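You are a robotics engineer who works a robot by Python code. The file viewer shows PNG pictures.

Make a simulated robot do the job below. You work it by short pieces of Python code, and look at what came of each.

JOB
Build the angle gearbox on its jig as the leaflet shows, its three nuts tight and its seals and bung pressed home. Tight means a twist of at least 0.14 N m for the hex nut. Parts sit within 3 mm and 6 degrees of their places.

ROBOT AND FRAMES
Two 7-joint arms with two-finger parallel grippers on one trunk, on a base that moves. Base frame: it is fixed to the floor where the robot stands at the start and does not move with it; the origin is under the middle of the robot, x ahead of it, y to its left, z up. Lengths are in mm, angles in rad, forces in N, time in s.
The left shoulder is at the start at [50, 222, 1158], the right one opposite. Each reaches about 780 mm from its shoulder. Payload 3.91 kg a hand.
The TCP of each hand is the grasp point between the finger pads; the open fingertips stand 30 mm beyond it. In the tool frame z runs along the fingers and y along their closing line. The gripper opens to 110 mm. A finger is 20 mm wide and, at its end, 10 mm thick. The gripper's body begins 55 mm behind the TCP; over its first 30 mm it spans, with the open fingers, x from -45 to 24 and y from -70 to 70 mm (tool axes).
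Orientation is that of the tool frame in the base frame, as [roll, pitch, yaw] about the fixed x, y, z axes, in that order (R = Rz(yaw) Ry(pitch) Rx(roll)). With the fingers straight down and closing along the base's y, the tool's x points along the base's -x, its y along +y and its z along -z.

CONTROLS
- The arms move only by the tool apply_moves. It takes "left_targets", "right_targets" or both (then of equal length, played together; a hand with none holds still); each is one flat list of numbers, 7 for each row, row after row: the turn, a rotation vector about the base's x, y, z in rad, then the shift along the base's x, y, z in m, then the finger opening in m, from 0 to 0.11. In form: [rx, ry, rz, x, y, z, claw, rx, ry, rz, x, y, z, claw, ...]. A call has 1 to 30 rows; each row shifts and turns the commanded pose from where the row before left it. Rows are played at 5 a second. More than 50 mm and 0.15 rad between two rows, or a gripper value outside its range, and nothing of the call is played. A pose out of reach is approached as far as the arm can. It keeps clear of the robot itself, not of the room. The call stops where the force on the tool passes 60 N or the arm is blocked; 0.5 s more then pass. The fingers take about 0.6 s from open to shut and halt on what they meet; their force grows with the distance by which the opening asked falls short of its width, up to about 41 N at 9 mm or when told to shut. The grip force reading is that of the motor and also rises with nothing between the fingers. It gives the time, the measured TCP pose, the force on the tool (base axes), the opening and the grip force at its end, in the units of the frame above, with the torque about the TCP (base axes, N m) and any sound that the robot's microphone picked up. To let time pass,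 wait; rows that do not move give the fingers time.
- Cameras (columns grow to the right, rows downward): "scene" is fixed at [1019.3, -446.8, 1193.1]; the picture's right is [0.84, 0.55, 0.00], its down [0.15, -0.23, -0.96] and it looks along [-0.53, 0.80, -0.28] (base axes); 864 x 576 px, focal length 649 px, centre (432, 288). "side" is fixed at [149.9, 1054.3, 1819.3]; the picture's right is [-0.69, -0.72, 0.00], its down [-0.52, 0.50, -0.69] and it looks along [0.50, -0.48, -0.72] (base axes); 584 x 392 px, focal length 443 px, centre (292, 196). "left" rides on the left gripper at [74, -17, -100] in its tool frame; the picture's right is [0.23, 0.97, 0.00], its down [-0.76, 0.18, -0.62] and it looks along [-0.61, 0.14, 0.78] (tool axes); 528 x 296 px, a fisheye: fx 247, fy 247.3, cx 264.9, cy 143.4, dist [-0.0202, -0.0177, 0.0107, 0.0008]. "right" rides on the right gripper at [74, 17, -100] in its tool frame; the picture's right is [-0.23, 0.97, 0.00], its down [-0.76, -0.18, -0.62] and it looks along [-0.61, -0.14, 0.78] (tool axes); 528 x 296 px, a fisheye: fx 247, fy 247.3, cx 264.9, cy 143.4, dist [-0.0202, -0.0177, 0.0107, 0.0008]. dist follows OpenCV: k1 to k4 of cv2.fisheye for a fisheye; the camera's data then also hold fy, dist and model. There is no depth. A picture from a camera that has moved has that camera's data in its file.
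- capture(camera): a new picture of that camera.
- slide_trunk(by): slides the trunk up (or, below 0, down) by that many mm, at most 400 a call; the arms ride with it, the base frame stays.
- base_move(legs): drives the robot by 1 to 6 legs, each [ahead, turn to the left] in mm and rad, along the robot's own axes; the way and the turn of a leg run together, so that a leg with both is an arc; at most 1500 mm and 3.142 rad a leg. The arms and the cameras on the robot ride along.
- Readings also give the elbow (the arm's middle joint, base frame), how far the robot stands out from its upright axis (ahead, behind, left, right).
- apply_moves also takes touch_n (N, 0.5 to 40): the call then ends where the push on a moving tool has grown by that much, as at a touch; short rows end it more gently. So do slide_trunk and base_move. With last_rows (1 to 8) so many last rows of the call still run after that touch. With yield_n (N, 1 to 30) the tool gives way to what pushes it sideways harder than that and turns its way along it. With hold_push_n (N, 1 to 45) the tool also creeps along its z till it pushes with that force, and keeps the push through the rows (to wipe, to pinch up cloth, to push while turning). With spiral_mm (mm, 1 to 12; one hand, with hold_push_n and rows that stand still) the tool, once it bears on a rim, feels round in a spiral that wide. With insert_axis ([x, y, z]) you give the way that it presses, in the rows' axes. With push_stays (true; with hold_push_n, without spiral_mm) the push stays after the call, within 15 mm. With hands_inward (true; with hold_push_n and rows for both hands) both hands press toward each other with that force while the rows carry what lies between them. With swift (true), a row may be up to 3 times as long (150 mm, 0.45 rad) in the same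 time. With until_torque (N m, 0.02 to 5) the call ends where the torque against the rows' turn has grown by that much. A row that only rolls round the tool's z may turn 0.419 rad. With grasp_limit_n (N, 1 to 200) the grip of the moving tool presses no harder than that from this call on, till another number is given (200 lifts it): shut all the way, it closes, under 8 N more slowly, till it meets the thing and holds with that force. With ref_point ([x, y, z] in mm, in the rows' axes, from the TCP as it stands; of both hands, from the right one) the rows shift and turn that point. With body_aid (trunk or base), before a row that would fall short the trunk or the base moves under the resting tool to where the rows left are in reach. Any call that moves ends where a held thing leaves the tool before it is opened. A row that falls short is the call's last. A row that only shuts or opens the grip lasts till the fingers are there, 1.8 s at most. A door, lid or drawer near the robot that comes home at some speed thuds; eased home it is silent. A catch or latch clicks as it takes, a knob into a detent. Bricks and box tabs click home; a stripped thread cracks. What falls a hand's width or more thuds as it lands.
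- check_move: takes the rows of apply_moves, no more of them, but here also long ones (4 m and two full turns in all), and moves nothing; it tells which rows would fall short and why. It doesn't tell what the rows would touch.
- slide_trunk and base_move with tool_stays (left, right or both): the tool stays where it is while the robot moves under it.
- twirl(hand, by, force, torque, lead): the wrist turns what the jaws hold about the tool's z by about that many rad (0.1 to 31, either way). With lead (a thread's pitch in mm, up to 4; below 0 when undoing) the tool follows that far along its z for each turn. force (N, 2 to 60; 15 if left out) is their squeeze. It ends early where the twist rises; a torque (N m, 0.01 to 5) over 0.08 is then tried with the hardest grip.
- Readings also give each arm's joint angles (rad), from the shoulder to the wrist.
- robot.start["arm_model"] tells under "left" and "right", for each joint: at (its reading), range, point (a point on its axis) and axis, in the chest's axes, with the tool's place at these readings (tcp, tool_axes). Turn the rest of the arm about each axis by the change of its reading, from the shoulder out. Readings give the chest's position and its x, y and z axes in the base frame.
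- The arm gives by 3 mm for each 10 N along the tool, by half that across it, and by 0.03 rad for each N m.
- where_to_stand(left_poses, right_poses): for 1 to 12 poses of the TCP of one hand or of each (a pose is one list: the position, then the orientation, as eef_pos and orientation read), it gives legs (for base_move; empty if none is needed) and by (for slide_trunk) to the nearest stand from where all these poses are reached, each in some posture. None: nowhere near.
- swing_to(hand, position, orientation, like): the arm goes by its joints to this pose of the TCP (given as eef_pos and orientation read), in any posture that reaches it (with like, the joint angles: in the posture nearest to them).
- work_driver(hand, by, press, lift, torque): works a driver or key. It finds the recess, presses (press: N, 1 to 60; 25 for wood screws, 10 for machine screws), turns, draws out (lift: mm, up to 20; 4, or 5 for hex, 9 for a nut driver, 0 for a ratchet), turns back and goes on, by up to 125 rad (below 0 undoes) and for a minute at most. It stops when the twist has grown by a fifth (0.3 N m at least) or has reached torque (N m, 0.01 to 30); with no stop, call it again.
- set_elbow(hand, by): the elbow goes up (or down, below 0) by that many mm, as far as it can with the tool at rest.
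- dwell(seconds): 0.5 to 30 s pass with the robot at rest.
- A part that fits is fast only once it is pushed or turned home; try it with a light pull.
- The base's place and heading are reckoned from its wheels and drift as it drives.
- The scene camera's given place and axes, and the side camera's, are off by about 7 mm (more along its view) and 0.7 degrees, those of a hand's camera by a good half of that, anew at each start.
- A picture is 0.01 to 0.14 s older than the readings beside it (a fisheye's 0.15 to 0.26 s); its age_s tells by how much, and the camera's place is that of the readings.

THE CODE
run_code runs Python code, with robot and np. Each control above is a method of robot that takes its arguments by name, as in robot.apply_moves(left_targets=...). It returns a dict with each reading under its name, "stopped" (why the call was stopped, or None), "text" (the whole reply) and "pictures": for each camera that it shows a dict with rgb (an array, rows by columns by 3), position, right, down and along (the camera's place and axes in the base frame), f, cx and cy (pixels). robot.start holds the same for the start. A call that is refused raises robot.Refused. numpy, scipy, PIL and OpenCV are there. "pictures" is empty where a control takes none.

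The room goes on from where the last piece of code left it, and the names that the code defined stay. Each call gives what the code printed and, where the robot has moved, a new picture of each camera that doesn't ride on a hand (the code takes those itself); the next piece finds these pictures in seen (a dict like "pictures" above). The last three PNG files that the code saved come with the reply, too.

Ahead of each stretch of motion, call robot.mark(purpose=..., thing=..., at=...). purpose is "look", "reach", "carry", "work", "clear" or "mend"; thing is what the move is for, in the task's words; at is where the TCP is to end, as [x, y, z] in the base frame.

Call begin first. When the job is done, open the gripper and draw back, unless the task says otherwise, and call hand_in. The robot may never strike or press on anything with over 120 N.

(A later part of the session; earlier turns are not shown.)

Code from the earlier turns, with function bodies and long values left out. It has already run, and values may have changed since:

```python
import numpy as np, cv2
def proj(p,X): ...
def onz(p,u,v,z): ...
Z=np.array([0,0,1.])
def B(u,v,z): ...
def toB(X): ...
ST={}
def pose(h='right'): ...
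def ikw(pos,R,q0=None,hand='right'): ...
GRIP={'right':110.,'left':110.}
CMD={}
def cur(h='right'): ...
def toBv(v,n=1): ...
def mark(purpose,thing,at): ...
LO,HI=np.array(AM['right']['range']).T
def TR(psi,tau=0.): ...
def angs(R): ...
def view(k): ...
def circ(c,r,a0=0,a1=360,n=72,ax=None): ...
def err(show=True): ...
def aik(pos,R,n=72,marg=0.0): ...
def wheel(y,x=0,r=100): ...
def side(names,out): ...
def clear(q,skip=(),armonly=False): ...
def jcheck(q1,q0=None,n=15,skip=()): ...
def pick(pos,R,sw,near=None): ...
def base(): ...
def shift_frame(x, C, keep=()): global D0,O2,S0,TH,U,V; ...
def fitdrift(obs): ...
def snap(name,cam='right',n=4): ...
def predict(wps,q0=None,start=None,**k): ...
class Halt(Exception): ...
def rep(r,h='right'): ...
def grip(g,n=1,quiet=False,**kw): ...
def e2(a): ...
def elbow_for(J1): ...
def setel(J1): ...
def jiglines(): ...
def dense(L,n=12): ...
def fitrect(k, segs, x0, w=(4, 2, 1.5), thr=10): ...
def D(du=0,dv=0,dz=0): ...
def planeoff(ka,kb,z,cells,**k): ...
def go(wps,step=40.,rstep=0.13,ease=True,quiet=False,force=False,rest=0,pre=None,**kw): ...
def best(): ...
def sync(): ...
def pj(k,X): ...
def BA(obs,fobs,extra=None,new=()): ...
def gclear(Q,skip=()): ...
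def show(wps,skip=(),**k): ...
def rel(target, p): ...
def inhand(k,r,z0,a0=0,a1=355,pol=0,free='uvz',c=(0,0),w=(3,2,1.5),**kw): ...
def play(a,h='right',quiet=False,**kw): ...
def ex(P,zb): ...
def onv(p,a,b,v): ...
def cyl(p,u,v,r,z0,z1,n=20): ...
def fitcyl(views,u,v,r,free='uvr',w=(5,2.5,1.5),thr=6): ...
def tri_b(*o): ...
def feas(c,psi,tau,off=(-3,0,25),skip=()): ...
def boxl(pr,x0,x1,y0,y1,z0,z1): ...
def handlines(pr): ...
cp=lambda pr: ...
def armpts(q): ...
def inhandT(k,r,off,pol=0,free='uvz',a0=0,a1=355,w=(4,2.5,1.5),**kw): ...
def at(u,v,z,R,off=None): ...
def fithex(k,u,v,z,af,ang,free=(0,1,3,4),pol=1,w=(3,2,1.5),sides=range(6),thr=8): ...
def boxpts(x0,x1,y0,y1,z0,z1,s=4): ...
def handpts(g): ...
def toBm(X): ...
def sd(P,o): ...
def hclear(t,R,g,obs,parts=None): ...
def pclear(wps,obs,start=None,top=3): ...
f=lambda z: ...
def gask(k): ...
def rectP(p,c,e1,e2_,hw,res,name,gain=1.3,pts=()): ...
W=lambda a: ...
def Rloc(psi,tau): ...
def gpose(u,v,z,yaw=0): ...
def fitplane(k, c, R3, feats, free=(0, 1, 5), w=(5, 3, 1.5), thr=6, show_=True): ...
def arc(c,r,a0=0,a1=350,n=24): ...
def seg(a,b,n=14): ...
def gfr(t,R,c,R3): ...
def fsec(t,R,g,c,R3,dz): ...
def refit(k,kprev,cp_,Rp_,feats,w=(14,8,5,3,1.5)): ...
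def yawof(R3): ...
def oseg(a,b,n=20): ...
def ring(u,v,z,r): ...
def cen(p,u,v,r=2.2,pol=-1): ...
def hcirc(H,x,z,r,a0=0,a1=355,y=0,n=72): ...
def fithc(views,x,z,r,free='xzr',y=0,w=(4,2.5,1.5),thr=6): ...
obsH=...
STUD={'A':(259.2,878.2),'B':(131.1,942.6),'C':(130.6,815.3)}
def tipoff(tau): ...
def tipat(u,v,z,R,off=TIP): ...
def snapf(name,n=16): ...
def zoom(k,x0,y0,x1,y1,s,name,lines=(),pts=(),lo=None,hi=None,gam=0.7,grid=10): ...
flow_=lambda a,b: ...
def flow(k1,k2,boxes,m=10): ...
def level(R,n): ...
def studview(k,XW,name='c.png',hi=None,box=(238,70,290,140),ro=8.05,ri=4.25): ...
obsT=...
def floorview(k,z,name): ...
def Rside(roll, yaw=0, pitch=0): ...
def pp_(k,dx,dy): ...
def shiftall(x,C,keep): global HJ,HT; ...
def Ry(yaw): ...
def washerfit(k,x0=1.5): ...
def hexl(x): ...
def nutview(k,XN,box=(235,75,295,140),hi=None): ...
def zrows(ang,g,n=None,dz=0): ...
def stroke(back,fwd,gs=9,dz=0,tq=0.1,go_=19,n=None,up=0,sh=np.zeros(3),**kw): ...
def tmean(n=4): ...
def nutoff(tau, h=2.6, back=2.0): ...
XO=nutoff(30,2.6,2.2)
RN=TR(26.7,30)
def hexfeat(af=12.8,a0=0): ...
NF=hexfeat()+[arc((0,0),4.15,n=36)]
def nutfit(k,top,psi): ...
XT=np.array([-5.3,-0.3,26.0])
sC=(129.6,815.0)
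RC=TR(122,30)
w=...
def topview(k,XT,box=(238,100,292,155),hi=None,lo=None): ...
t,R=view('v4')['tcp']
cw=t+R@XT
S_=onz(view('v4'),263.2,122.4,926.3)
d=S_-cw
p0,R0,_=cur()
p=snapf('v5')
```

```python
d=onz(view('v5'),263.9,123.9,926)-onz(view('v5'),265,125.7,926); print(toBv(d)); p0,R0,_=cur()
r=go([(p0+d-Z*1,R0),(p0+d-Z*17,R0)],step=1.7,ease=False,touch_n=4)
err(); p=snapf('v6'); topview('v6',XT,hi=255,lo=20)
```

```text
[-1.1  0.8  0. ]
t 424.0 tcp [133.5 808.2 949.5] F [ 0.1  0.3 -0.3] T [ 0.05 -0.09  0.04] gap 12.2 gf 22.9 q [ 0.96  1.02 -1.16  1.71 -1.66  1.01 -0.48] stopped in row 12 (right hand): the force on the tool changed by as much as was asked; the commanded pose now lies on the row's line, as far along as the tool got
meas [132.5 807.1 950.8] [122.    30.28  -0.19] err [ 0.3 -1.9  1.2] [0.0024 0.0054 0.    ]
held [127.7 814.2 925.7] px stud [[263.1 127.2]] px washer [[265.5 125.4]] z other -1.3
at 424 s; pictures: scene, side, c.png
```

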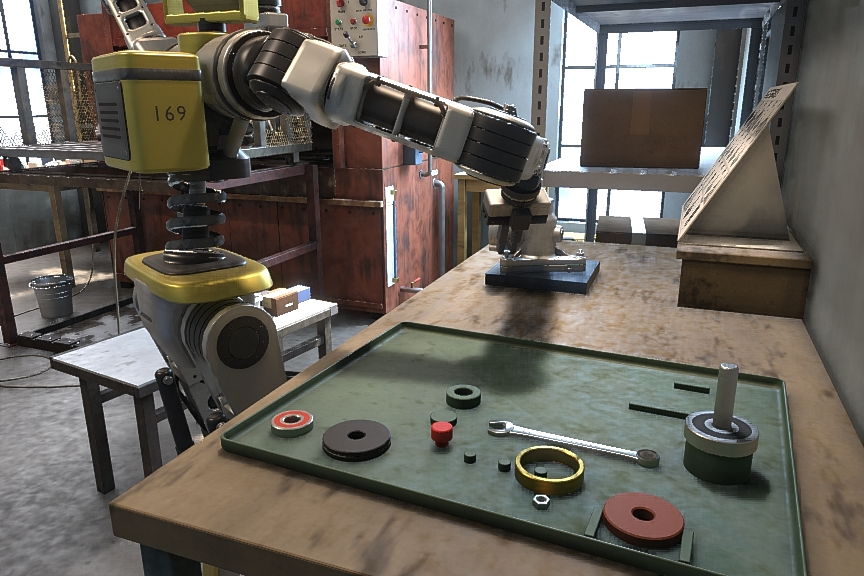

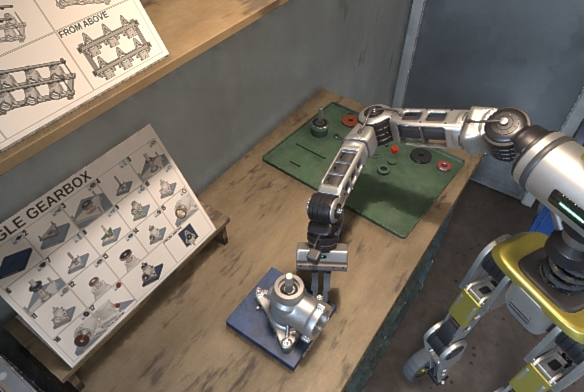

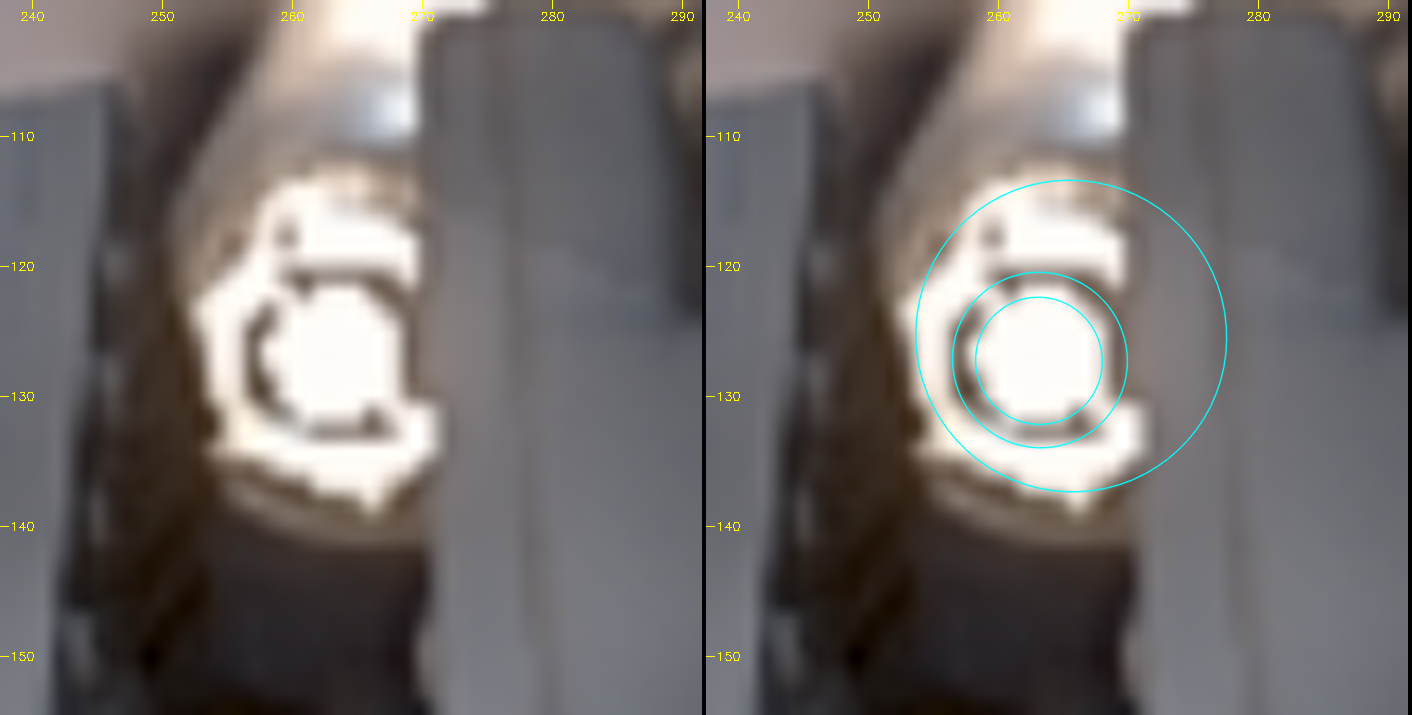

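```python
XM=np.array([-6.9,-0.3,28.8])
def arows(ang,g,step=0.145,dz=0,ease=True):
    n=int(np.ceil(abs(np.radians(ang))/step)); w=np.ones(n)
    if ease and n>=4:
        n+=1; w=np.ones(n); w[0]=w[-1]=0.5
    return [[0,0,np.radians(ang)*x/w.sum(),0,0,dz/1000*x/w.sum(),g/1000] for x in w]
def status(r):
    p,R=pose(); print('t',ST['clock'],'nut',toB(p+R@XM),round(angs(R)[0],1),round(angs(R)[1],1),'F',toBv(ST['right_wrist_force']),'Tz',round(ST['right_wrist_torque'][2]-np.cross(R@XM/1000,ST['right_wrist_force'])[2],2),'gap',ST['right_finger_gap'],'gf',ST['right_grip_force'],r['stopped'],[l for l in r['text'].split('\n') if 'sound' in l or 'heard' in l or 'reach' in l])
mark('work','hex nut',pose()[0])
sync(); status(dict(stopped=None,text=''))
ref=[float(x) for x in pose()[1]@XM]
r=play([[0,0,0,0,0,-0.002,0.007]]+arows(-40,7),quiet=True,ref_point=ref); status(r)
ref=[float(x) for x in pose()[1]@XM]
r=play(arows(-39,7)+[[0,0,0,0,0,0,0.007]],quiet=True,ref_point=ref); status(r)
p=snapf('v7'); topview('v7',XT,hi=255,lo=20); print(np.round(ST['right_joint angles'],2),toB(ST['right_elbow']))
```

```text
t 424.0 nut [128.7 815.2 921.1] 121.9 30.2 F [ 0.1  0.3 -0.3] Tz 0.04 gap 12.2 gf 22.9 None []
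t 425.8 nut [128.3 814.6 921. ] 81.8 30.3 F [ 1.2 -3.4  4.9] Tz 0.03 gap 12.2 gf 23.2 None []
t 427.3 nut [127.9 814.7 919.8] 42.7 30.3 F [ 1.9 -1.1  3.6] Tz 0.01 gap 12.2 gf 22.7 None []
held [127.5 814.1 924.7] px stud [[262.9 127.4]] px washer [[265.3 125.5]] z other -1.7
[ 0.87  0.79 -1.14  1.95 -2.56  1.53  1.35] [ 184.2  489.9 1100.5]
at 427 s; pictures: scene, side, c.png
```

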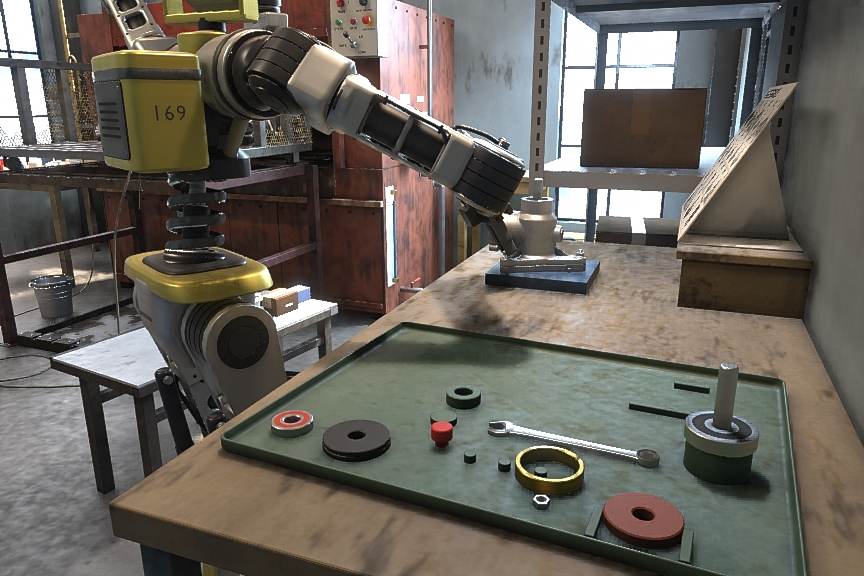

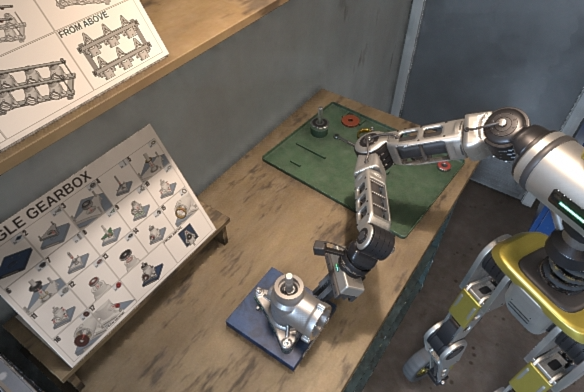

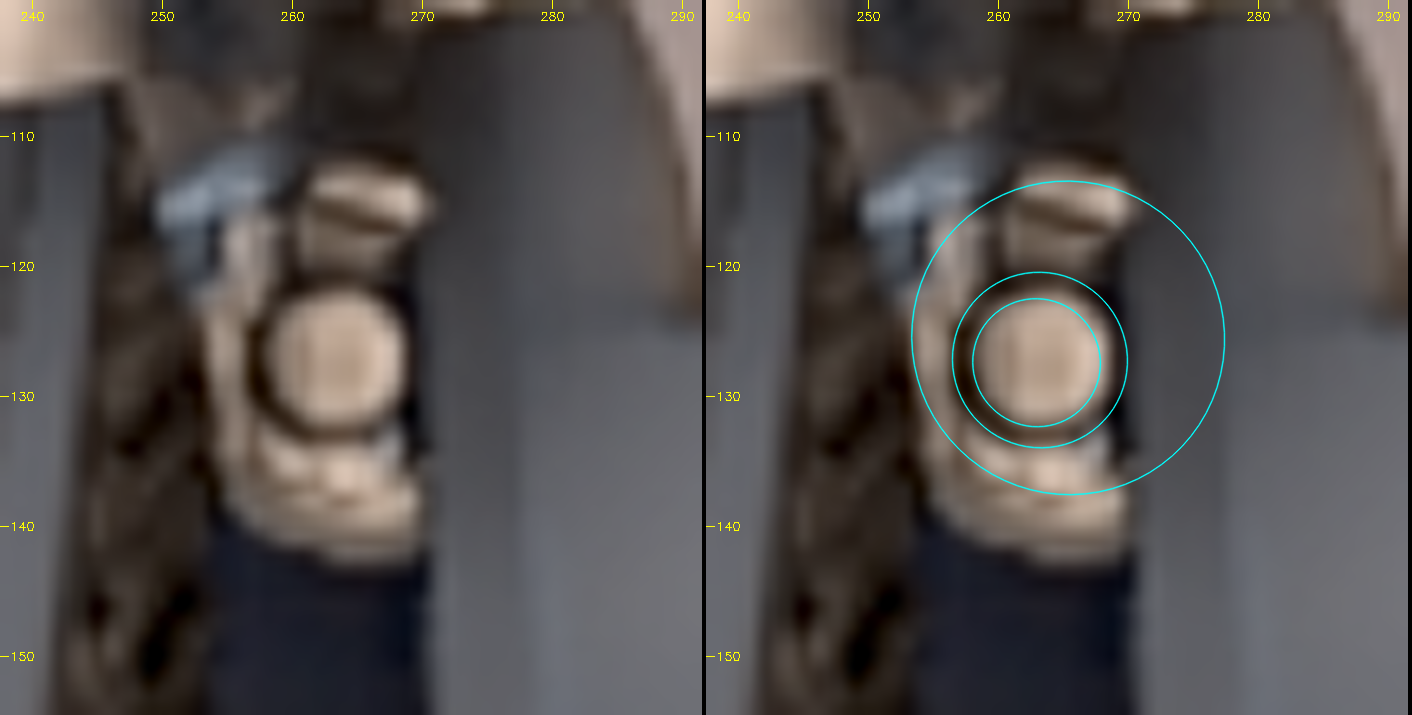

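```python
import inspect
print(ST['right_joint angles'],toB(pose()[0]),angs(pose()[1]),toB(cur()[0]),angs(cur()[1]))
```

```text
[0.873, 0.794, -1.136, 1.946, -2.559, 1.532, 1.351] [121.8 808.7 948.1] (np.float64(42.67), np.float64(30.31), np.float64(-0.08)) [122.3 809.1 948.1] (np.float64(42.96), np.float64(30.24), np.float64(-0.18))
at 427 s; pictures: none, as the robot has not moved
```

```python
def astroke(back,fwd,dz=0,gs=9,go_=19,tq=0.1,sh=np.zeros(3)):
    rows=[[0,0,0,*(sh/1000+Z*dz/1000),go_/1000]]+arows(back,go_)+[[0,0,0,0,0,0,gs/1000]]+arows(-fwd,gs)
    r=play(rows,quiet=True,ref_point=list(pose()[1]@XM),until_torque=tq); status(r); print('    q',np.round(ST['right_joint angles'],2),'el',toB(ST['right_elbow']).round(),'chest',ST['chest position'][2]); return r
mark('work','nut on the front right stud',pose()[0])
r=astroke(82,82)
if not r['stopped'] and np.linalg.norm(ST['right_wrist_force'])<8: r=astroke(82,82)
```

```text
t 433.2 nut [129.3 816.6 918.8] 42.6 30.2 F [2.9 1.8 0.1] Tz 0.02 gap 12.4 gf 16.0 None []
    q [ 0.87  0.79 -1.14  1.94 -2.57  1.53  1.35] el [ 183.  487. 1100.] chest 1235.9
t 439.3 nut [128.8 815.4 917.9] 42.8 30.2 F [ 2.3  1.5 -0.4] Tz -0.05 gap 12.5 gf 14.6 None []
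    q [ 0.9   0.8  -1.17  1.94 -2.55  1.52  1.37] el [ 185.  489. 1099.] chest 1233.6
at 439 s; pictures: scene, side
```

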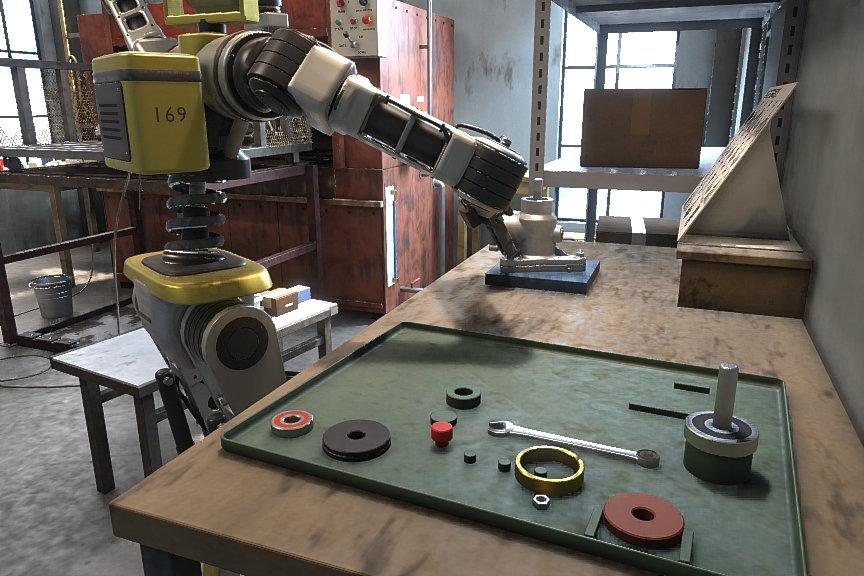

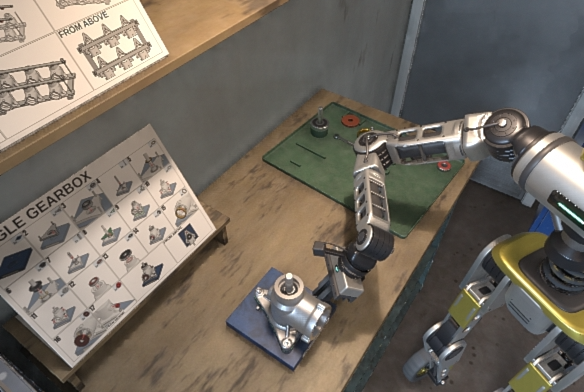

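```python
snapf('nc1'); topview('nc1',XT,hi=255,lo=20); err()
```

```text
held [128.1 817.1 921.2] px stud [[262.2 127.9]] px washer [[264.7 125.9]] z other -0.1
meas [122.1 811.1 946.4] [42.88 30.22 -0.1 ] err [-0.3  2.  -1.8] [-0.0013 -0.0007 -0.0013]
at 439 s; pictures: c.png
```

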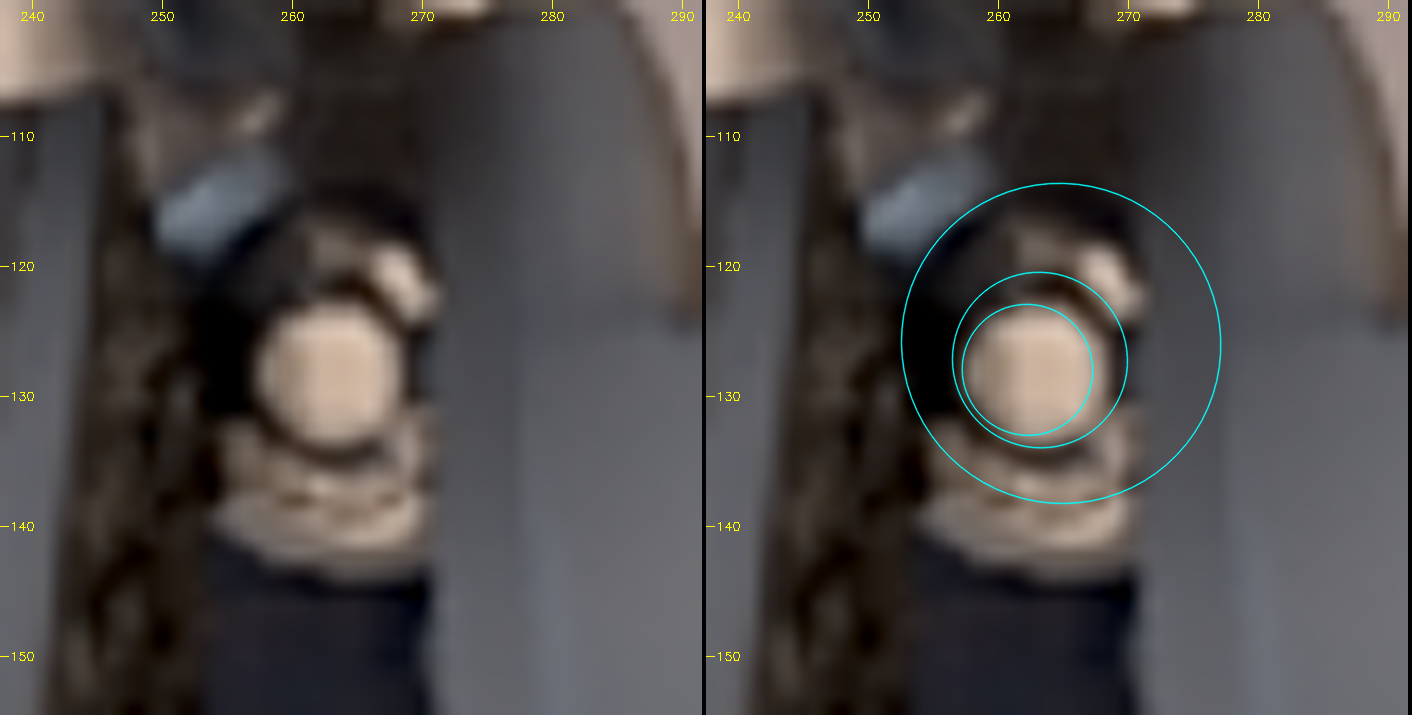

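```python
Cn=B(128.3,814.9,917)
for tau in (30,):
    q=np.array(ST['right_joint angles'])
    for psi in list(range(42,10,-5))+[None]+list(range(42,165,8)):
        if psi is None: q=np.array(ST['right_joint angles']); continue
        R=TR(psi,tau); t=Cn-R@XM; q,e,er=ikw(t,R,q)
        print(tau,psi,hclear(t,R,19,obsH)[:2],q.round(2),round(e,1),clear(q,armonly=True))
print(LO,HI)
```

```text
30 42 [(5.1, 'f-', 'boss'), (14.2, 'f-', 'lugR')] [ 0.9   0.79 -1.17  1.94 -2.55  1.53  1.38] 0.0 (60, 'jboss')
30 37 [(3.8, 'f-', 'boss'), (12.9, 'body', 'lugT')] [ 0.9   0.76 -1.16  1.92 -2.56  1.59  1.45] 0.0 (58, 'jboss')
30 32 [(2.6, 'f-', 'boss'), (7.9, 'body', 'lugT')] [ 0.9   0.73 -1.16  1.9  -2.58  1.65  1.52] 0.0 (56, 'jboss')
30 27 [(1.6, 'f-', 'boss'), (3.8, 'body', 'lugT')] [ 0.9   0.7  -1.15  1.87 -2.59  1.7   1.59] 0.0 (53, 'jboss')
30 22 [(0.8, 'f-', 'boss'), (0.9, 'body', 'lugT')] [ 0.9   0.66 -1.14  1.85 -2.6   1.75  1.66] 0.0 (50, 'jboss')
30 17 [(-1.2, 'body', 'lugT'), (0.1, 'f-', 'boss')] [ 0.9   0.63 -1.13  1.82 -2.6   1.8   1.72] 0.0 (48, 'jboss')
30 12 [(-3.2, 'body', 'lugT'), (-0.4, 'f-', 'boss')] [ 0.9   0.6  -1.12  1.78 -2.61  1.85  1.79] 0.0 (45, 'jboss')
30 42 [(5.1, 'f-', 'boss'), (14.2, 'f-', 'lugR')] [ 0.9   0.79 -1.17  1.94 -2.55  1.53  1.38] 0.0 (60, 'jboss')
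30 50 [(7.4, 'f-', 'boss'), (13.8, 'f-', 'lugR')] [ 0.9   0.85 -1.18  1.96 -2.51  1.43  1.25] 0.0 (63, 'jboss')
30 58 [(8.5, 'f-', 'boss'), (12.8, 'f-', 'lugR')] [ 0.9   0.89 -1.18  1.97 -2.47  1.34  1.11] 0.0 (66, 'jboss')
30 66 [(10.0, 'f-', 'boss'), (11.2, 'f-', 'lugR')] [ 0.9   0.94 -1.19  1.97 -2.41  1.24  0.96] 0.0 (69, 'jboss')
30 74 [(9.4, 'f-', 'lugR'), (11.7, 'f-', 'boss')] [ 0.91  0.98 -1.19  1.96 -2.33  1.15  0.8 ] 0.0 (71, 'jboss')
30 82 [(9.0, 'f-', 'lugR'), (13.6, 'f-', 'boss')] [ 0.93  1.01 -1.2   1.94 -2.24  1.07  0.62] 0.0 (72, 'jboss')
30 90 [(10.4, 'f-', 'lugR'), (15.2, 'f+', 'body')] [ 0.94  1.03 -1.21  1.91 -2.13  1.    0.42] 0.0 (73, 'jboss')
30 98 [(12.8, 'f-', 'lugR'), (13.5, 'f+', 'boss')] [ 0.96  1.04 -1.22  1.87 -2.01  0.96  0.2 ] 0.0 (73, 'jboss')
30 106 [(11.5, 'f+', 'boss'), (13.4, 'f+', 'body')] [ 0.98  1.05 -1.23  1.83 -1.88  0.94 -0.03] 0.0 (69, 'jhous')
30 114 [(9.8, 'f+', 'boss'), (13.5, 'f+', 'body')] [ 0.99  1.04 -1.23  1.77 -1.76  0.95 -0.26] 0.0 (65, 'jhous')
30 122 [(8.3, 'f+', 'boss'), (14.4, 'f+', 'body')] [ 1.    1.02 -1.23  1.71 -1.64  0.98 -0.48] 0.0 (60, 'jhous')
30 130 [(7.0, 'body', 'neck'), (7.0, 'f+', 'boss')] [ 1.02  1.   -1.22  1.64 -1.55  1.04 -0.68] 0.0 (55, 'jhous')
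30 138 [(-2.1, 'body', 'neck'), (4.7, 'f+', 'boss')] [ 1.03  0.97 -1.22  1.57 -1.48  1.11 -0.87] 0.0 (49, 'jhous')
30 146 [(-10.9, 'body', 'neck'), (2.6, 'f+', 'boss')] [ 1.05  0.93 -1.21  1.5  -1.42  1.19 -1.05] 0.0 (43, 'jhous')
30 154 [(-15.2, 'body', 'neck'), (0.0, 'body', 'cone')] [ 1.07  0.89 -1.21  1.43 -1.38  1.27 -1.21] 0.0 (36, 'jhous')
30 162 [(-19.2, 'body', 'neck'), (-4.0, 'body', 'cone')] [ 1.09  0.84 -1.22  1.35 -1.36  1.35 -1.36] 0.0 (30, 'jhous')
[-1.15192 -0.40143 -2.56563  0.03491 -2.86234 -2.00713 -3.00197] [2.96706 2.56563 2.56563 2.51327 2.86234 2.00713 3.00197]
at 439 s; pictures: none, as the robot has not moved
```

```python
def astroke(back,fwd,dz=0,gs=9,go_=18.5,tq=0.1,sh=np.zeros(3),pre=0):
    rows=(arows(-pre,gs) if pre else [])+[[0,0,0,*(sh/1000+Z*dz/1000),go_/1000]]+arows(back,go_)+[[0,0,0,0,0,0,gs/1000]]+arows(-fwd,gs)
    r=play(rows,quiet=True,ref_point=list(pose()[1]@XM),until_torque=tq); status(r); print('    q',np.round(ST['right_joint angles'],2),'el',toB(ST['right_elbow']).round(),'chest',ST['chest position'][2]); return r
r=astroke(95,95,pre=6.5)
for i in range(2):
    if r['stopped'] or np.linalg.norm(ST['right_wrist_force'])>8: break
    r=astroke(95,95)
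```

```text
t 446.7 nut [129.4 816.6 918.3] 36.1 30.2 F [ 2.6  0.2 -0.2] Tz 0.02 gap 14.1 gf 20.7 None []
    q [ 0.92  0.76 -1.19  1.91 -2.56  1.59  1.48] el [ 183.  502. 1101.] chest 1236.3
t 453.5 nut [127.4 815.5 916.6] 36.3 30.1 F [ 1.8  0.7 -0.7] Tz -0.01 gap 12.5 gf 13.4 None []
    q [ 0.94  0.77 -1.23  1.92 -2.54  1.57  1.49] el [ 183.  503. 1108.] chest 1236.6
t 460.2 nut [129.3 816.3 918.6] 36.5 30.4 F [ 1.9  3.1 -0.8] Tz 0.02 gap 13.8 gf 19.8 None []
    q [ 0.95  0.78 -1.24  1.92 -2.55  1.56  1.5 ] el [ 185.  502. 1111.] chest 1235.7
at 460 s; pictures: scene, side
```

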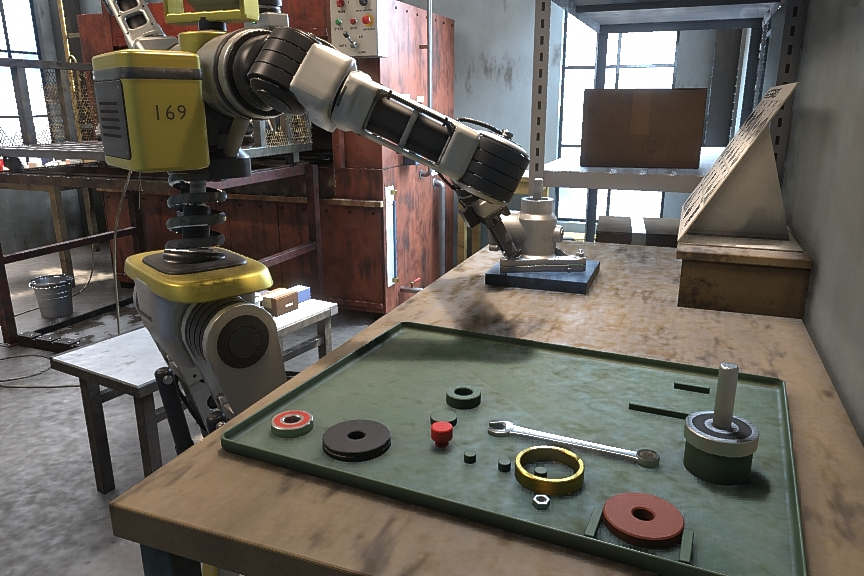

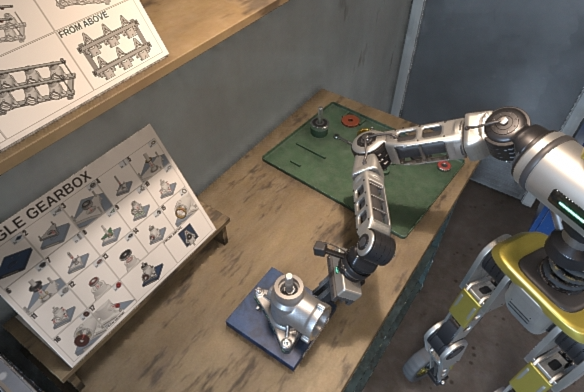

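```python
for i in range(6):
    r=astroke(95,95)
    if r['stopped'] or np.linalg.norm(ST['right_wrist_force'])>8 or not 11.5<ST['right_finger_gap']<14.6: break
snapf('nc2'); topview('nc2',XT,hi=255,lo=20); err()
```

```text
t 467.4 nut [127.2 815.5 919. ] 36.3 30.0 F [ 2.3  0.7 -0.2] Tz 0.02 gap 12.5 gf 13.5 None []
    q [ 0.96  0.77 -1.24  1.91 -2.54  1.57  1.5 ] el [ 186.  503. 1110.] chest 1236.3
t 474.2 nut [127.8 815.7 919.1] 36.3 30.4 F [ 3.   1.1 -0.6] Tz 0.03 gap 14.1 gf 20.2 None []
    q [ 0.99  0.78 -1.28  1.92 -2.52  1.55  1.52] el [ 188.  500. 1120.] chest 1235.7
t 481.0 nut [127.4 815.2 919.3] 36.1 30.2 F [ 0.4  2.8 -0.5] Tz 0.02 gap 12.7 gf 13.3 None []
    q [ 1.02  0.79 -1.31  1.92 -2.51  1.54  1.54] el [ 188.  504. 1120.] chest 1233.9
t 487.9 nut [130.1 817.4 917.9] 36.0 30.2 F [ 3.8 -0.9 -0.1] Tz -0.02 gap 13.8 gf 20.4 None []
    q [ 1.05  0.79 -1.36  1.91 -2.49  1.53  1.56] el [ 190.  507. 1129.] chest 1235.2
t 495.1 nut [128.8 816.8 918.5] 36.5 30.2 F [ 0.8  0.8 -0.3] Tz 0.01 gap 12.5 gf 13.0 None []
    q [ 1.07  0.79 -1.38  1.92 -2.48  1.52  1.57] el [ 191.  508. 1132.] chest 1234.1
t 501.9 nut [129.4 816.7 918.3] 36.0 30.1 F [ 2.4 -1.6  0.3] Tz 0.0 gap 13.9 gf 19.5 None []
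    q [ 1.1   0.79 -1.42  1.91 -2.47  1.51  1.59] el [ 192.  511. 1139.] chest 1237.2
held [126.7 814.7 922.1] px stud [[262.4 127.8]] px washer [[264.8 125.8]] z other -0.6
meas [119.9 809.5 947.3] [36.05 30.15  0.23] err [-1.8 -0.3 -0.8] [-0.0067 -0.0029 -0.0072]
at 502 s; pictures: scene, side, c.png
```

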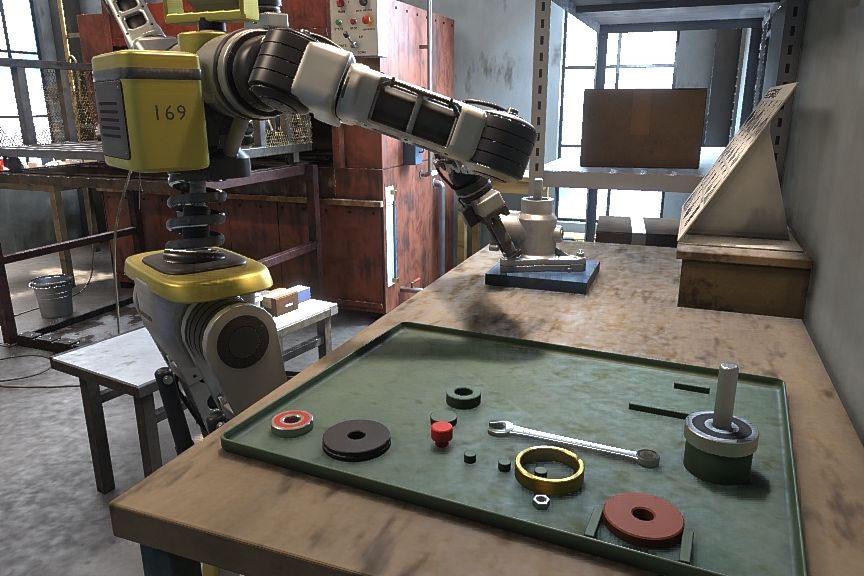

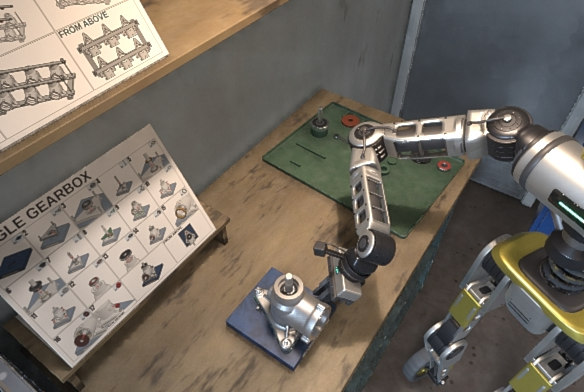

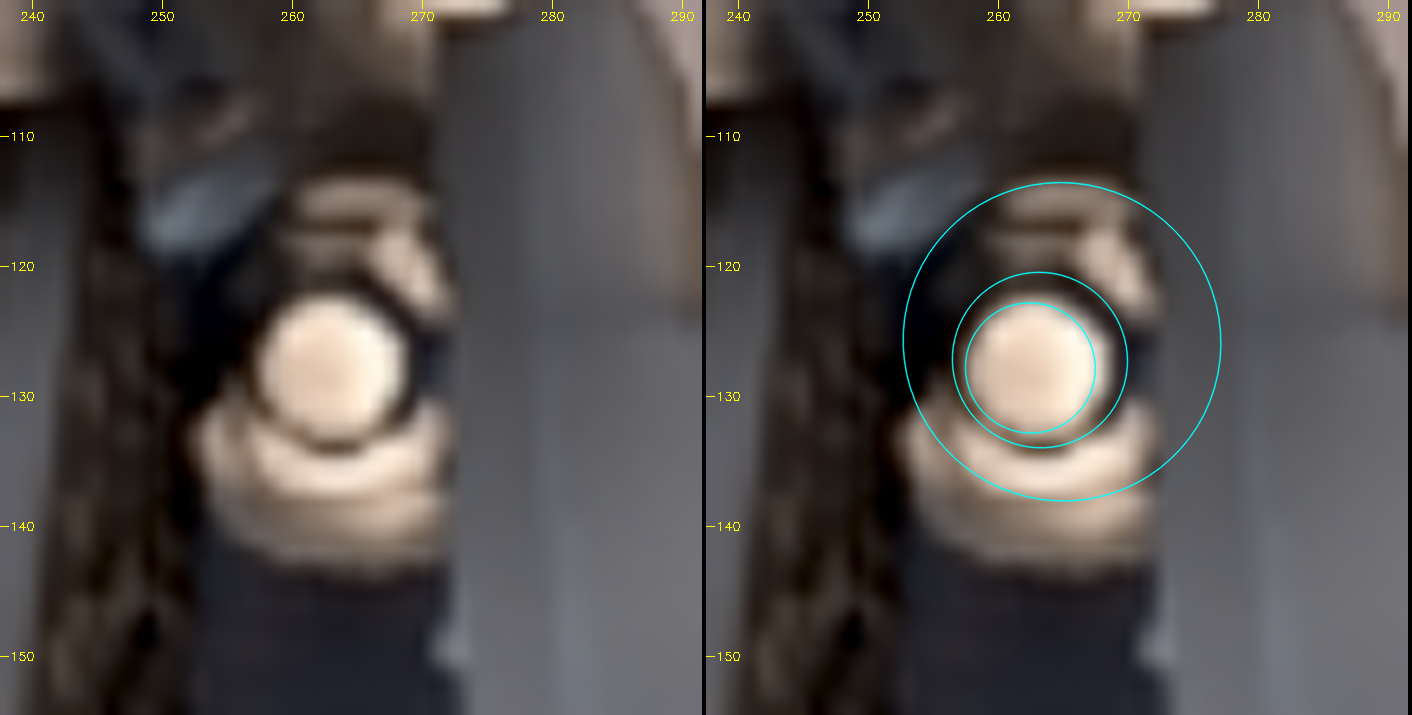

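```python
for i in range(7):
    r=astroke(95,95,dz=-0.6 if i<2 else 0)
    if r['stopped'] or np.linalg.norm(ST['right_wrist_force'])>8 or not 11.5<ST['right_finger_gap']<14.6: break
snapf('nc3'); topview('nc3',XT,hi=255,lo=20); err()
```

```text
t 508.8 nut [129.6 818.5 918.1] 35.9 30.2 F [3.8 2.3 0.4] Tz 0.0 gap 12.3 gf 13.2 None []
    q [ 1.11  0.8  -1.43  1.92 -2.47  1.5   1.6 ] el [ 196.  509. 1143.] chest 1237.7
t 516.0 nut [127.5 816.  917.6] 36.0 30.0 F [1.4 1.  0.8] Tz -0.01 gap 13.8 gf 21.1 None []
    q [ 1.13  0.8  -1.45  1.92 -2.46  1.5   1.61] el [ 196.  511. 1141.] chest 1235.2
t 522.8 nut [127.6 815.1 916.3] 36.3 30.3 F [1.  2.4 0.8] Tz 0.03 gap 12.4 gf 13.5 None []
    q [ 1.15  0.8  -1.5   1.92 -2.45  1.47  1.63] el [ 199.  511. 1148.] chest 1237.5
t 529.5 nut [125.8 814.2 918.1] 36.1 30.0 F [-2.1 -2.3  0.3] Tz -0.04 gap 12.4 gf 14.9 None []
    q [ 1.2   0.8  -1.54  1.92 -2.43  1.46  1.65] el [ 200.  516. 1154.] chest 1235.6
t 536.7 nut [128.3 815.9 916.6] 36.5 30.3 F [ 0.8 -0.7  0.5] Tz 0.07 gap 12.8 gf 16.0 stopped in row 28 (right hand): the torque grew by the amount asked; the commanded pose is now the measured one []
    q [ 1.22  0.8  -1.57  1.92 -2.42  1.44  1.66] el [ 199.  519. 1161.] chest 1236.1
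held [127.1 814.9 921. ] px stud [[262.1 128. ]] px washer [[264.7 126. ]] z other -1.3
meas [120.5 809.6 946.2] [36.34 30.25 -0.06] err [-1.2 -0.9  1.3] [-0.0002  0.0012 -0.003 ]
at 537 s; pictures: scene, side, c.png
```

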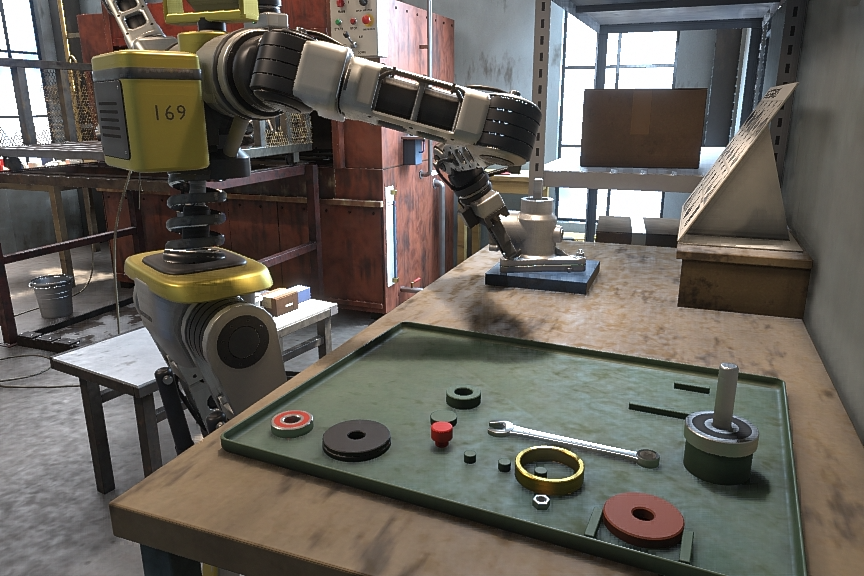

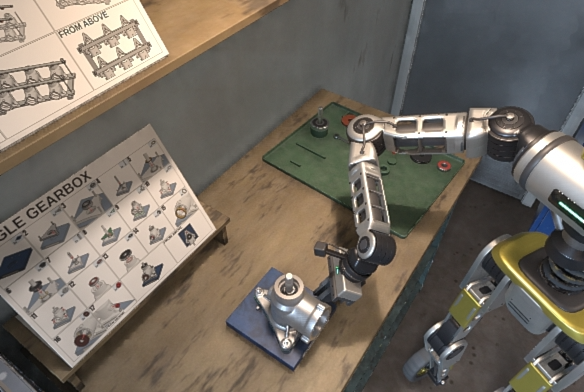

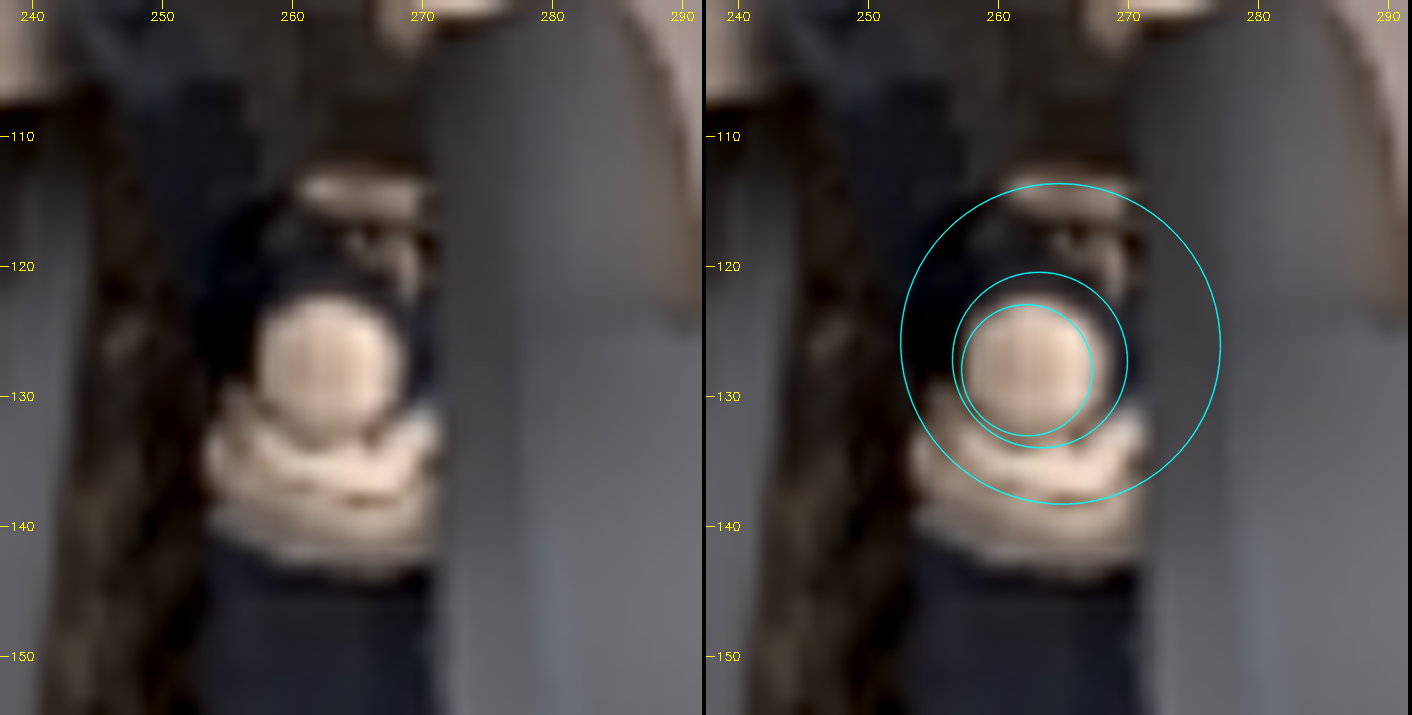

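```python
def rest_tz(n=3):
    r=play([[0,0,0,0,0,0,GRIP['right']/1000]]*n,quiet=True); status(r); return r
rows=[[0,0,0,0,0,0,0.0185]]+arows(63,18.5)+[[0,0,0,0,0,0,0.0]]
r=play(rows,quiet=True,ref_point=list(pose()[1]@XM)); status(r)
if ST['right_finger_gap']<13.2:
    r=play(arows(-60,0,step=0.08,ease=False),quiet=True,ref_point=list(pose()[1]@XM),until_torque=0.24); status(r); print(r['text'][:900])
```

```text
t 539.9 nut [127.9 816.1 917.4] 99.6 30.5 F [-0.1  0.5  0.2] Tz 0.07 gap 12.2 gf 41.1 None []
t 543.5 nut [127.6 817.  917.8] 40.0 30.1 F [ 1.4 -0.8 -0.4] Tz 0.17 gap 12.2 gf 40.8 None []
clock: 543.5
left_eef_pos: [-49.1, 601.1, 1270.5]
left_orientation: [3.141, 0.001, -1.9]
left_wrist_force: [-0.4, 0.2, -0.1]
left_wrist_torque: [0.0, -0.03, -0.03]
left_finger_gap: 109.9
left_grip_force: 0.2
left_joint angles: [0.106, 2.199, 0.445, 2.086, -0.752, 1.667, -2.471]
left_elbow: [-283.4, 431.7, 1421.0]
right_eef_pos: [493.5, 626.2, 946.2]
right_orientation: [3.138, -0.525, 0.86]
right_wrist_force: [1.5, -0.6, -0.4]
right_wrist_torque: [-0.05, -0.05, 0.16]
right_finger_gap: 12.2
right_grip_force: 40.8
right_joint angles: [1.222, 0.826, -1.574, 1.93, -2.419, 1.408, 1.6]
right_elbow: [623.5, 344.8, 1160.3]
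right joints allow a turn about the tool's z of: [1.92, -5.061]
trunk travel left (down, up): [-478.0, 4.0]
robot x, y, heading: [137.4, 242.3, 1.242]
stands out: [507.0, 293.0, 533.0, 487.0]
chest position: [135.5, 239.8, 1236.3]
chest axes: [[0.3235, 0.9462, -0.0001], [-0.946
at 543 s; pictures: scene, side
```

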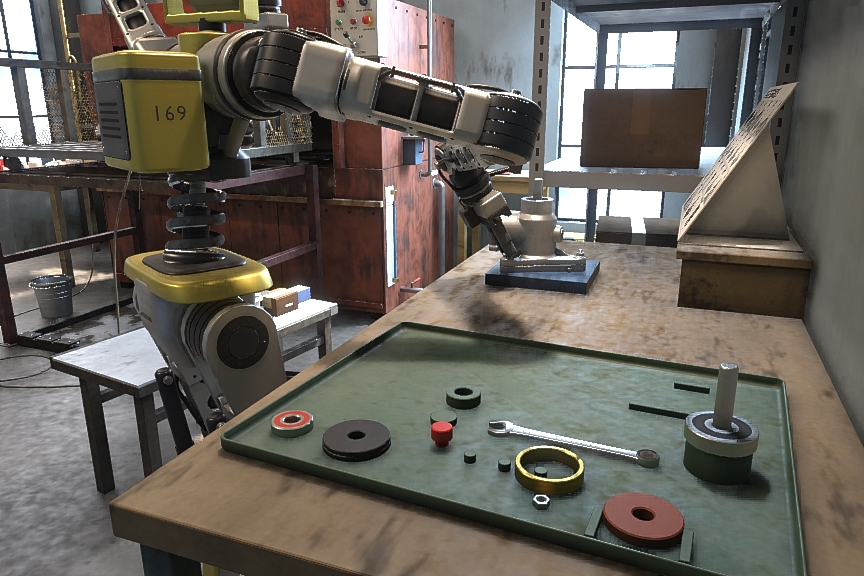

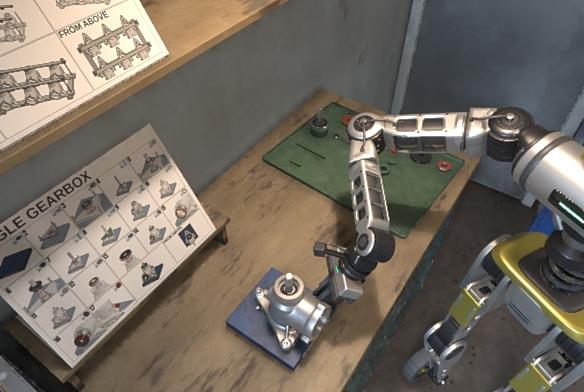

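```python
rows=[[0,0,0,0,0,0,0.0185]]+arows(61,18.5)+[[0,0,0,0,0,0,0.0]]
r=play(rows,quiet=True,ref_point=list(pose()[1]@XM)); status(r)
if ST['right_finger_gap']<13.2:
    r=play(arows(-60,0,step=0.08,ease=False),quiet=True,ref_point=list(pose()[1]@XM),until_torque=0.24); status(r); print(r['text'][-300:])
```

```text
t 546.6 nut [128.2 817.1 918.5] 100.5 30.4 F [-0.4 -0.3 -0.1] Tz 0.06 gap 11.9 gf 40.7 None []
t 550.8 nut [128.2 815.7 918.9] 67.9 30.5 F [-0.6  0.6  1.1] Tz 0.16 gap 11.9 gf 40.9 stopped in row 9 (right hand): the torque grew by the amount asked; the commanded pose is now the measured one []
3, 1.242]
stands out: [510.0, 293.0, 532.0, 522.0]
chest position: [136.0, 240.1, 1233.9]
chest axes: [[0.3235, 0.9462, 0.0001], [-0.9462, 0.3235, 0.0], [0.0, -0.0001, 1.0]]
stops so far: 1
stopped in row 9 (right hand): the torque grew by the amount asked; the commanded pose is now the measured one
at 551 s; pictures: scene, side
```

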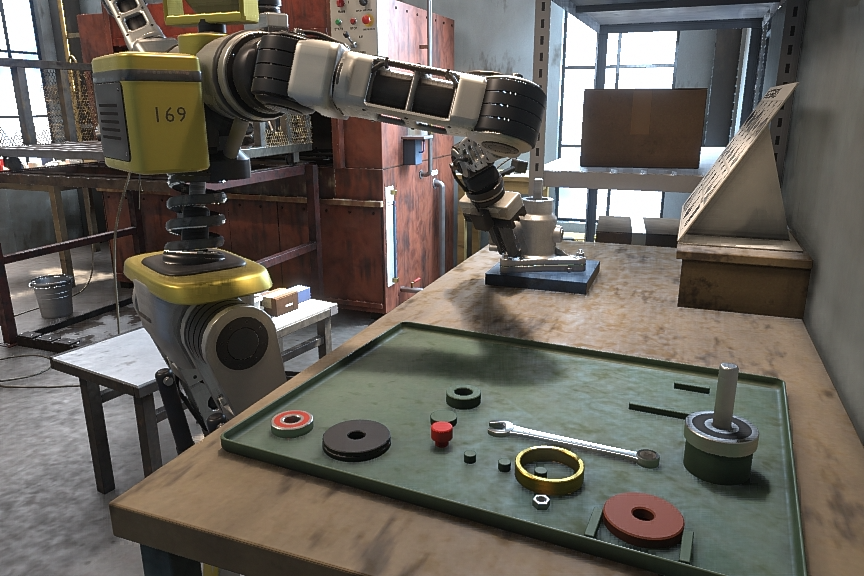

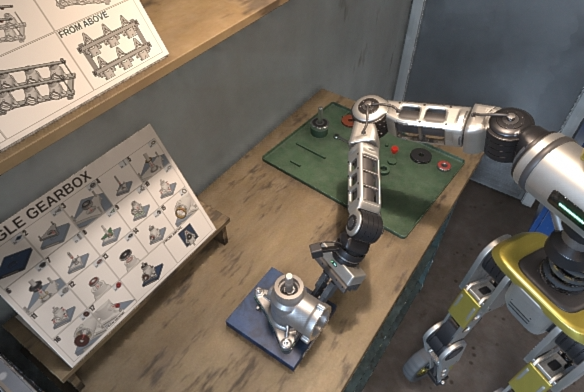

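```python
r=play(arows(-10,0,step=0.06,ease=False)+[[0]*7]*2,quiet=True,ref_point=list(pose()[1]@XM)); status(r); print(ST['right_wrist_torque'],[l for l in r['text'].split('\n') if 'mean' in l])
```

```text
t 551.9 nut [130.2 816.8 917.5] 58.2 30.8 F [0.5 2.5 0.1] Tz 0.11 gap 12.0 gf 41.0 None []
[0.06, 0.01, 0.12] ['left_mean force: [0.14, -0.26, 0.0]', 'right_mean force: [-0.36, 2.79, -0.1]']
at 552 s; pictures: scene, side
```

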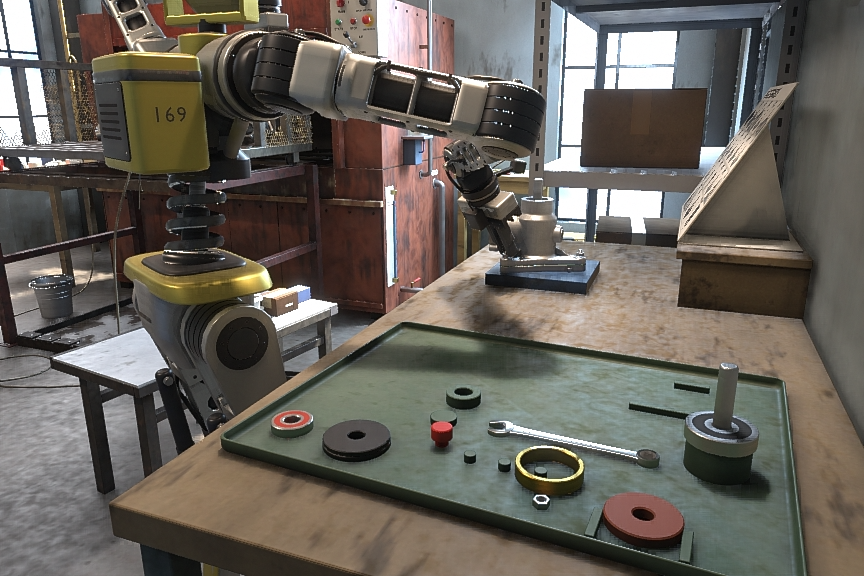

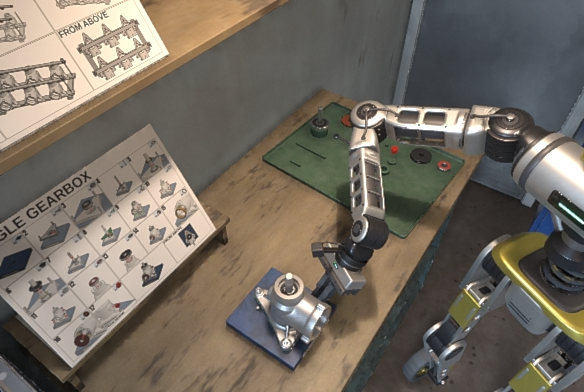

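```python
def tzmean(n=10):
    T=[];G=[]
    for i in range(n):
        c=robot.capture(camera='right')
        if 'right_wrist_torque' not in c: print('no readings in capture',list(c)); return
        T.append(c['right_wrist_torque'][2]-np.cross(pose()[1]@XM/1000,c['right_wrist_force'])[2]); G.append(c['right_finger_gap'])
    print('Tz',np.round(np.mean(T),3),np.round(np.std(T),3),'gap',np.round(np.mean(G),2))
tzmean()
r=play(arows(-20,0,step=0.08,ease=False),quiet=True,ref_point=list(pose()[1]@XM),until_torque=0.2); status(r); tzmean()
```

```text
no readings in capture ['stopped', 'text', 'taken', 'pictures']
t 553.2 nut [128.2 816.8 917.9] 49.6 30.9 F [-0.4  0.8  0.4] Tz 0.09 gap 12.0 gf 40.8 stopped in row 3 (right hand): the torque grew by the amount asked; the commanded pose is now the measured one []
no readings in capture ['stopped', 'text', 'taken', 'pictures']
at 553 s; pictures: scene, side
```

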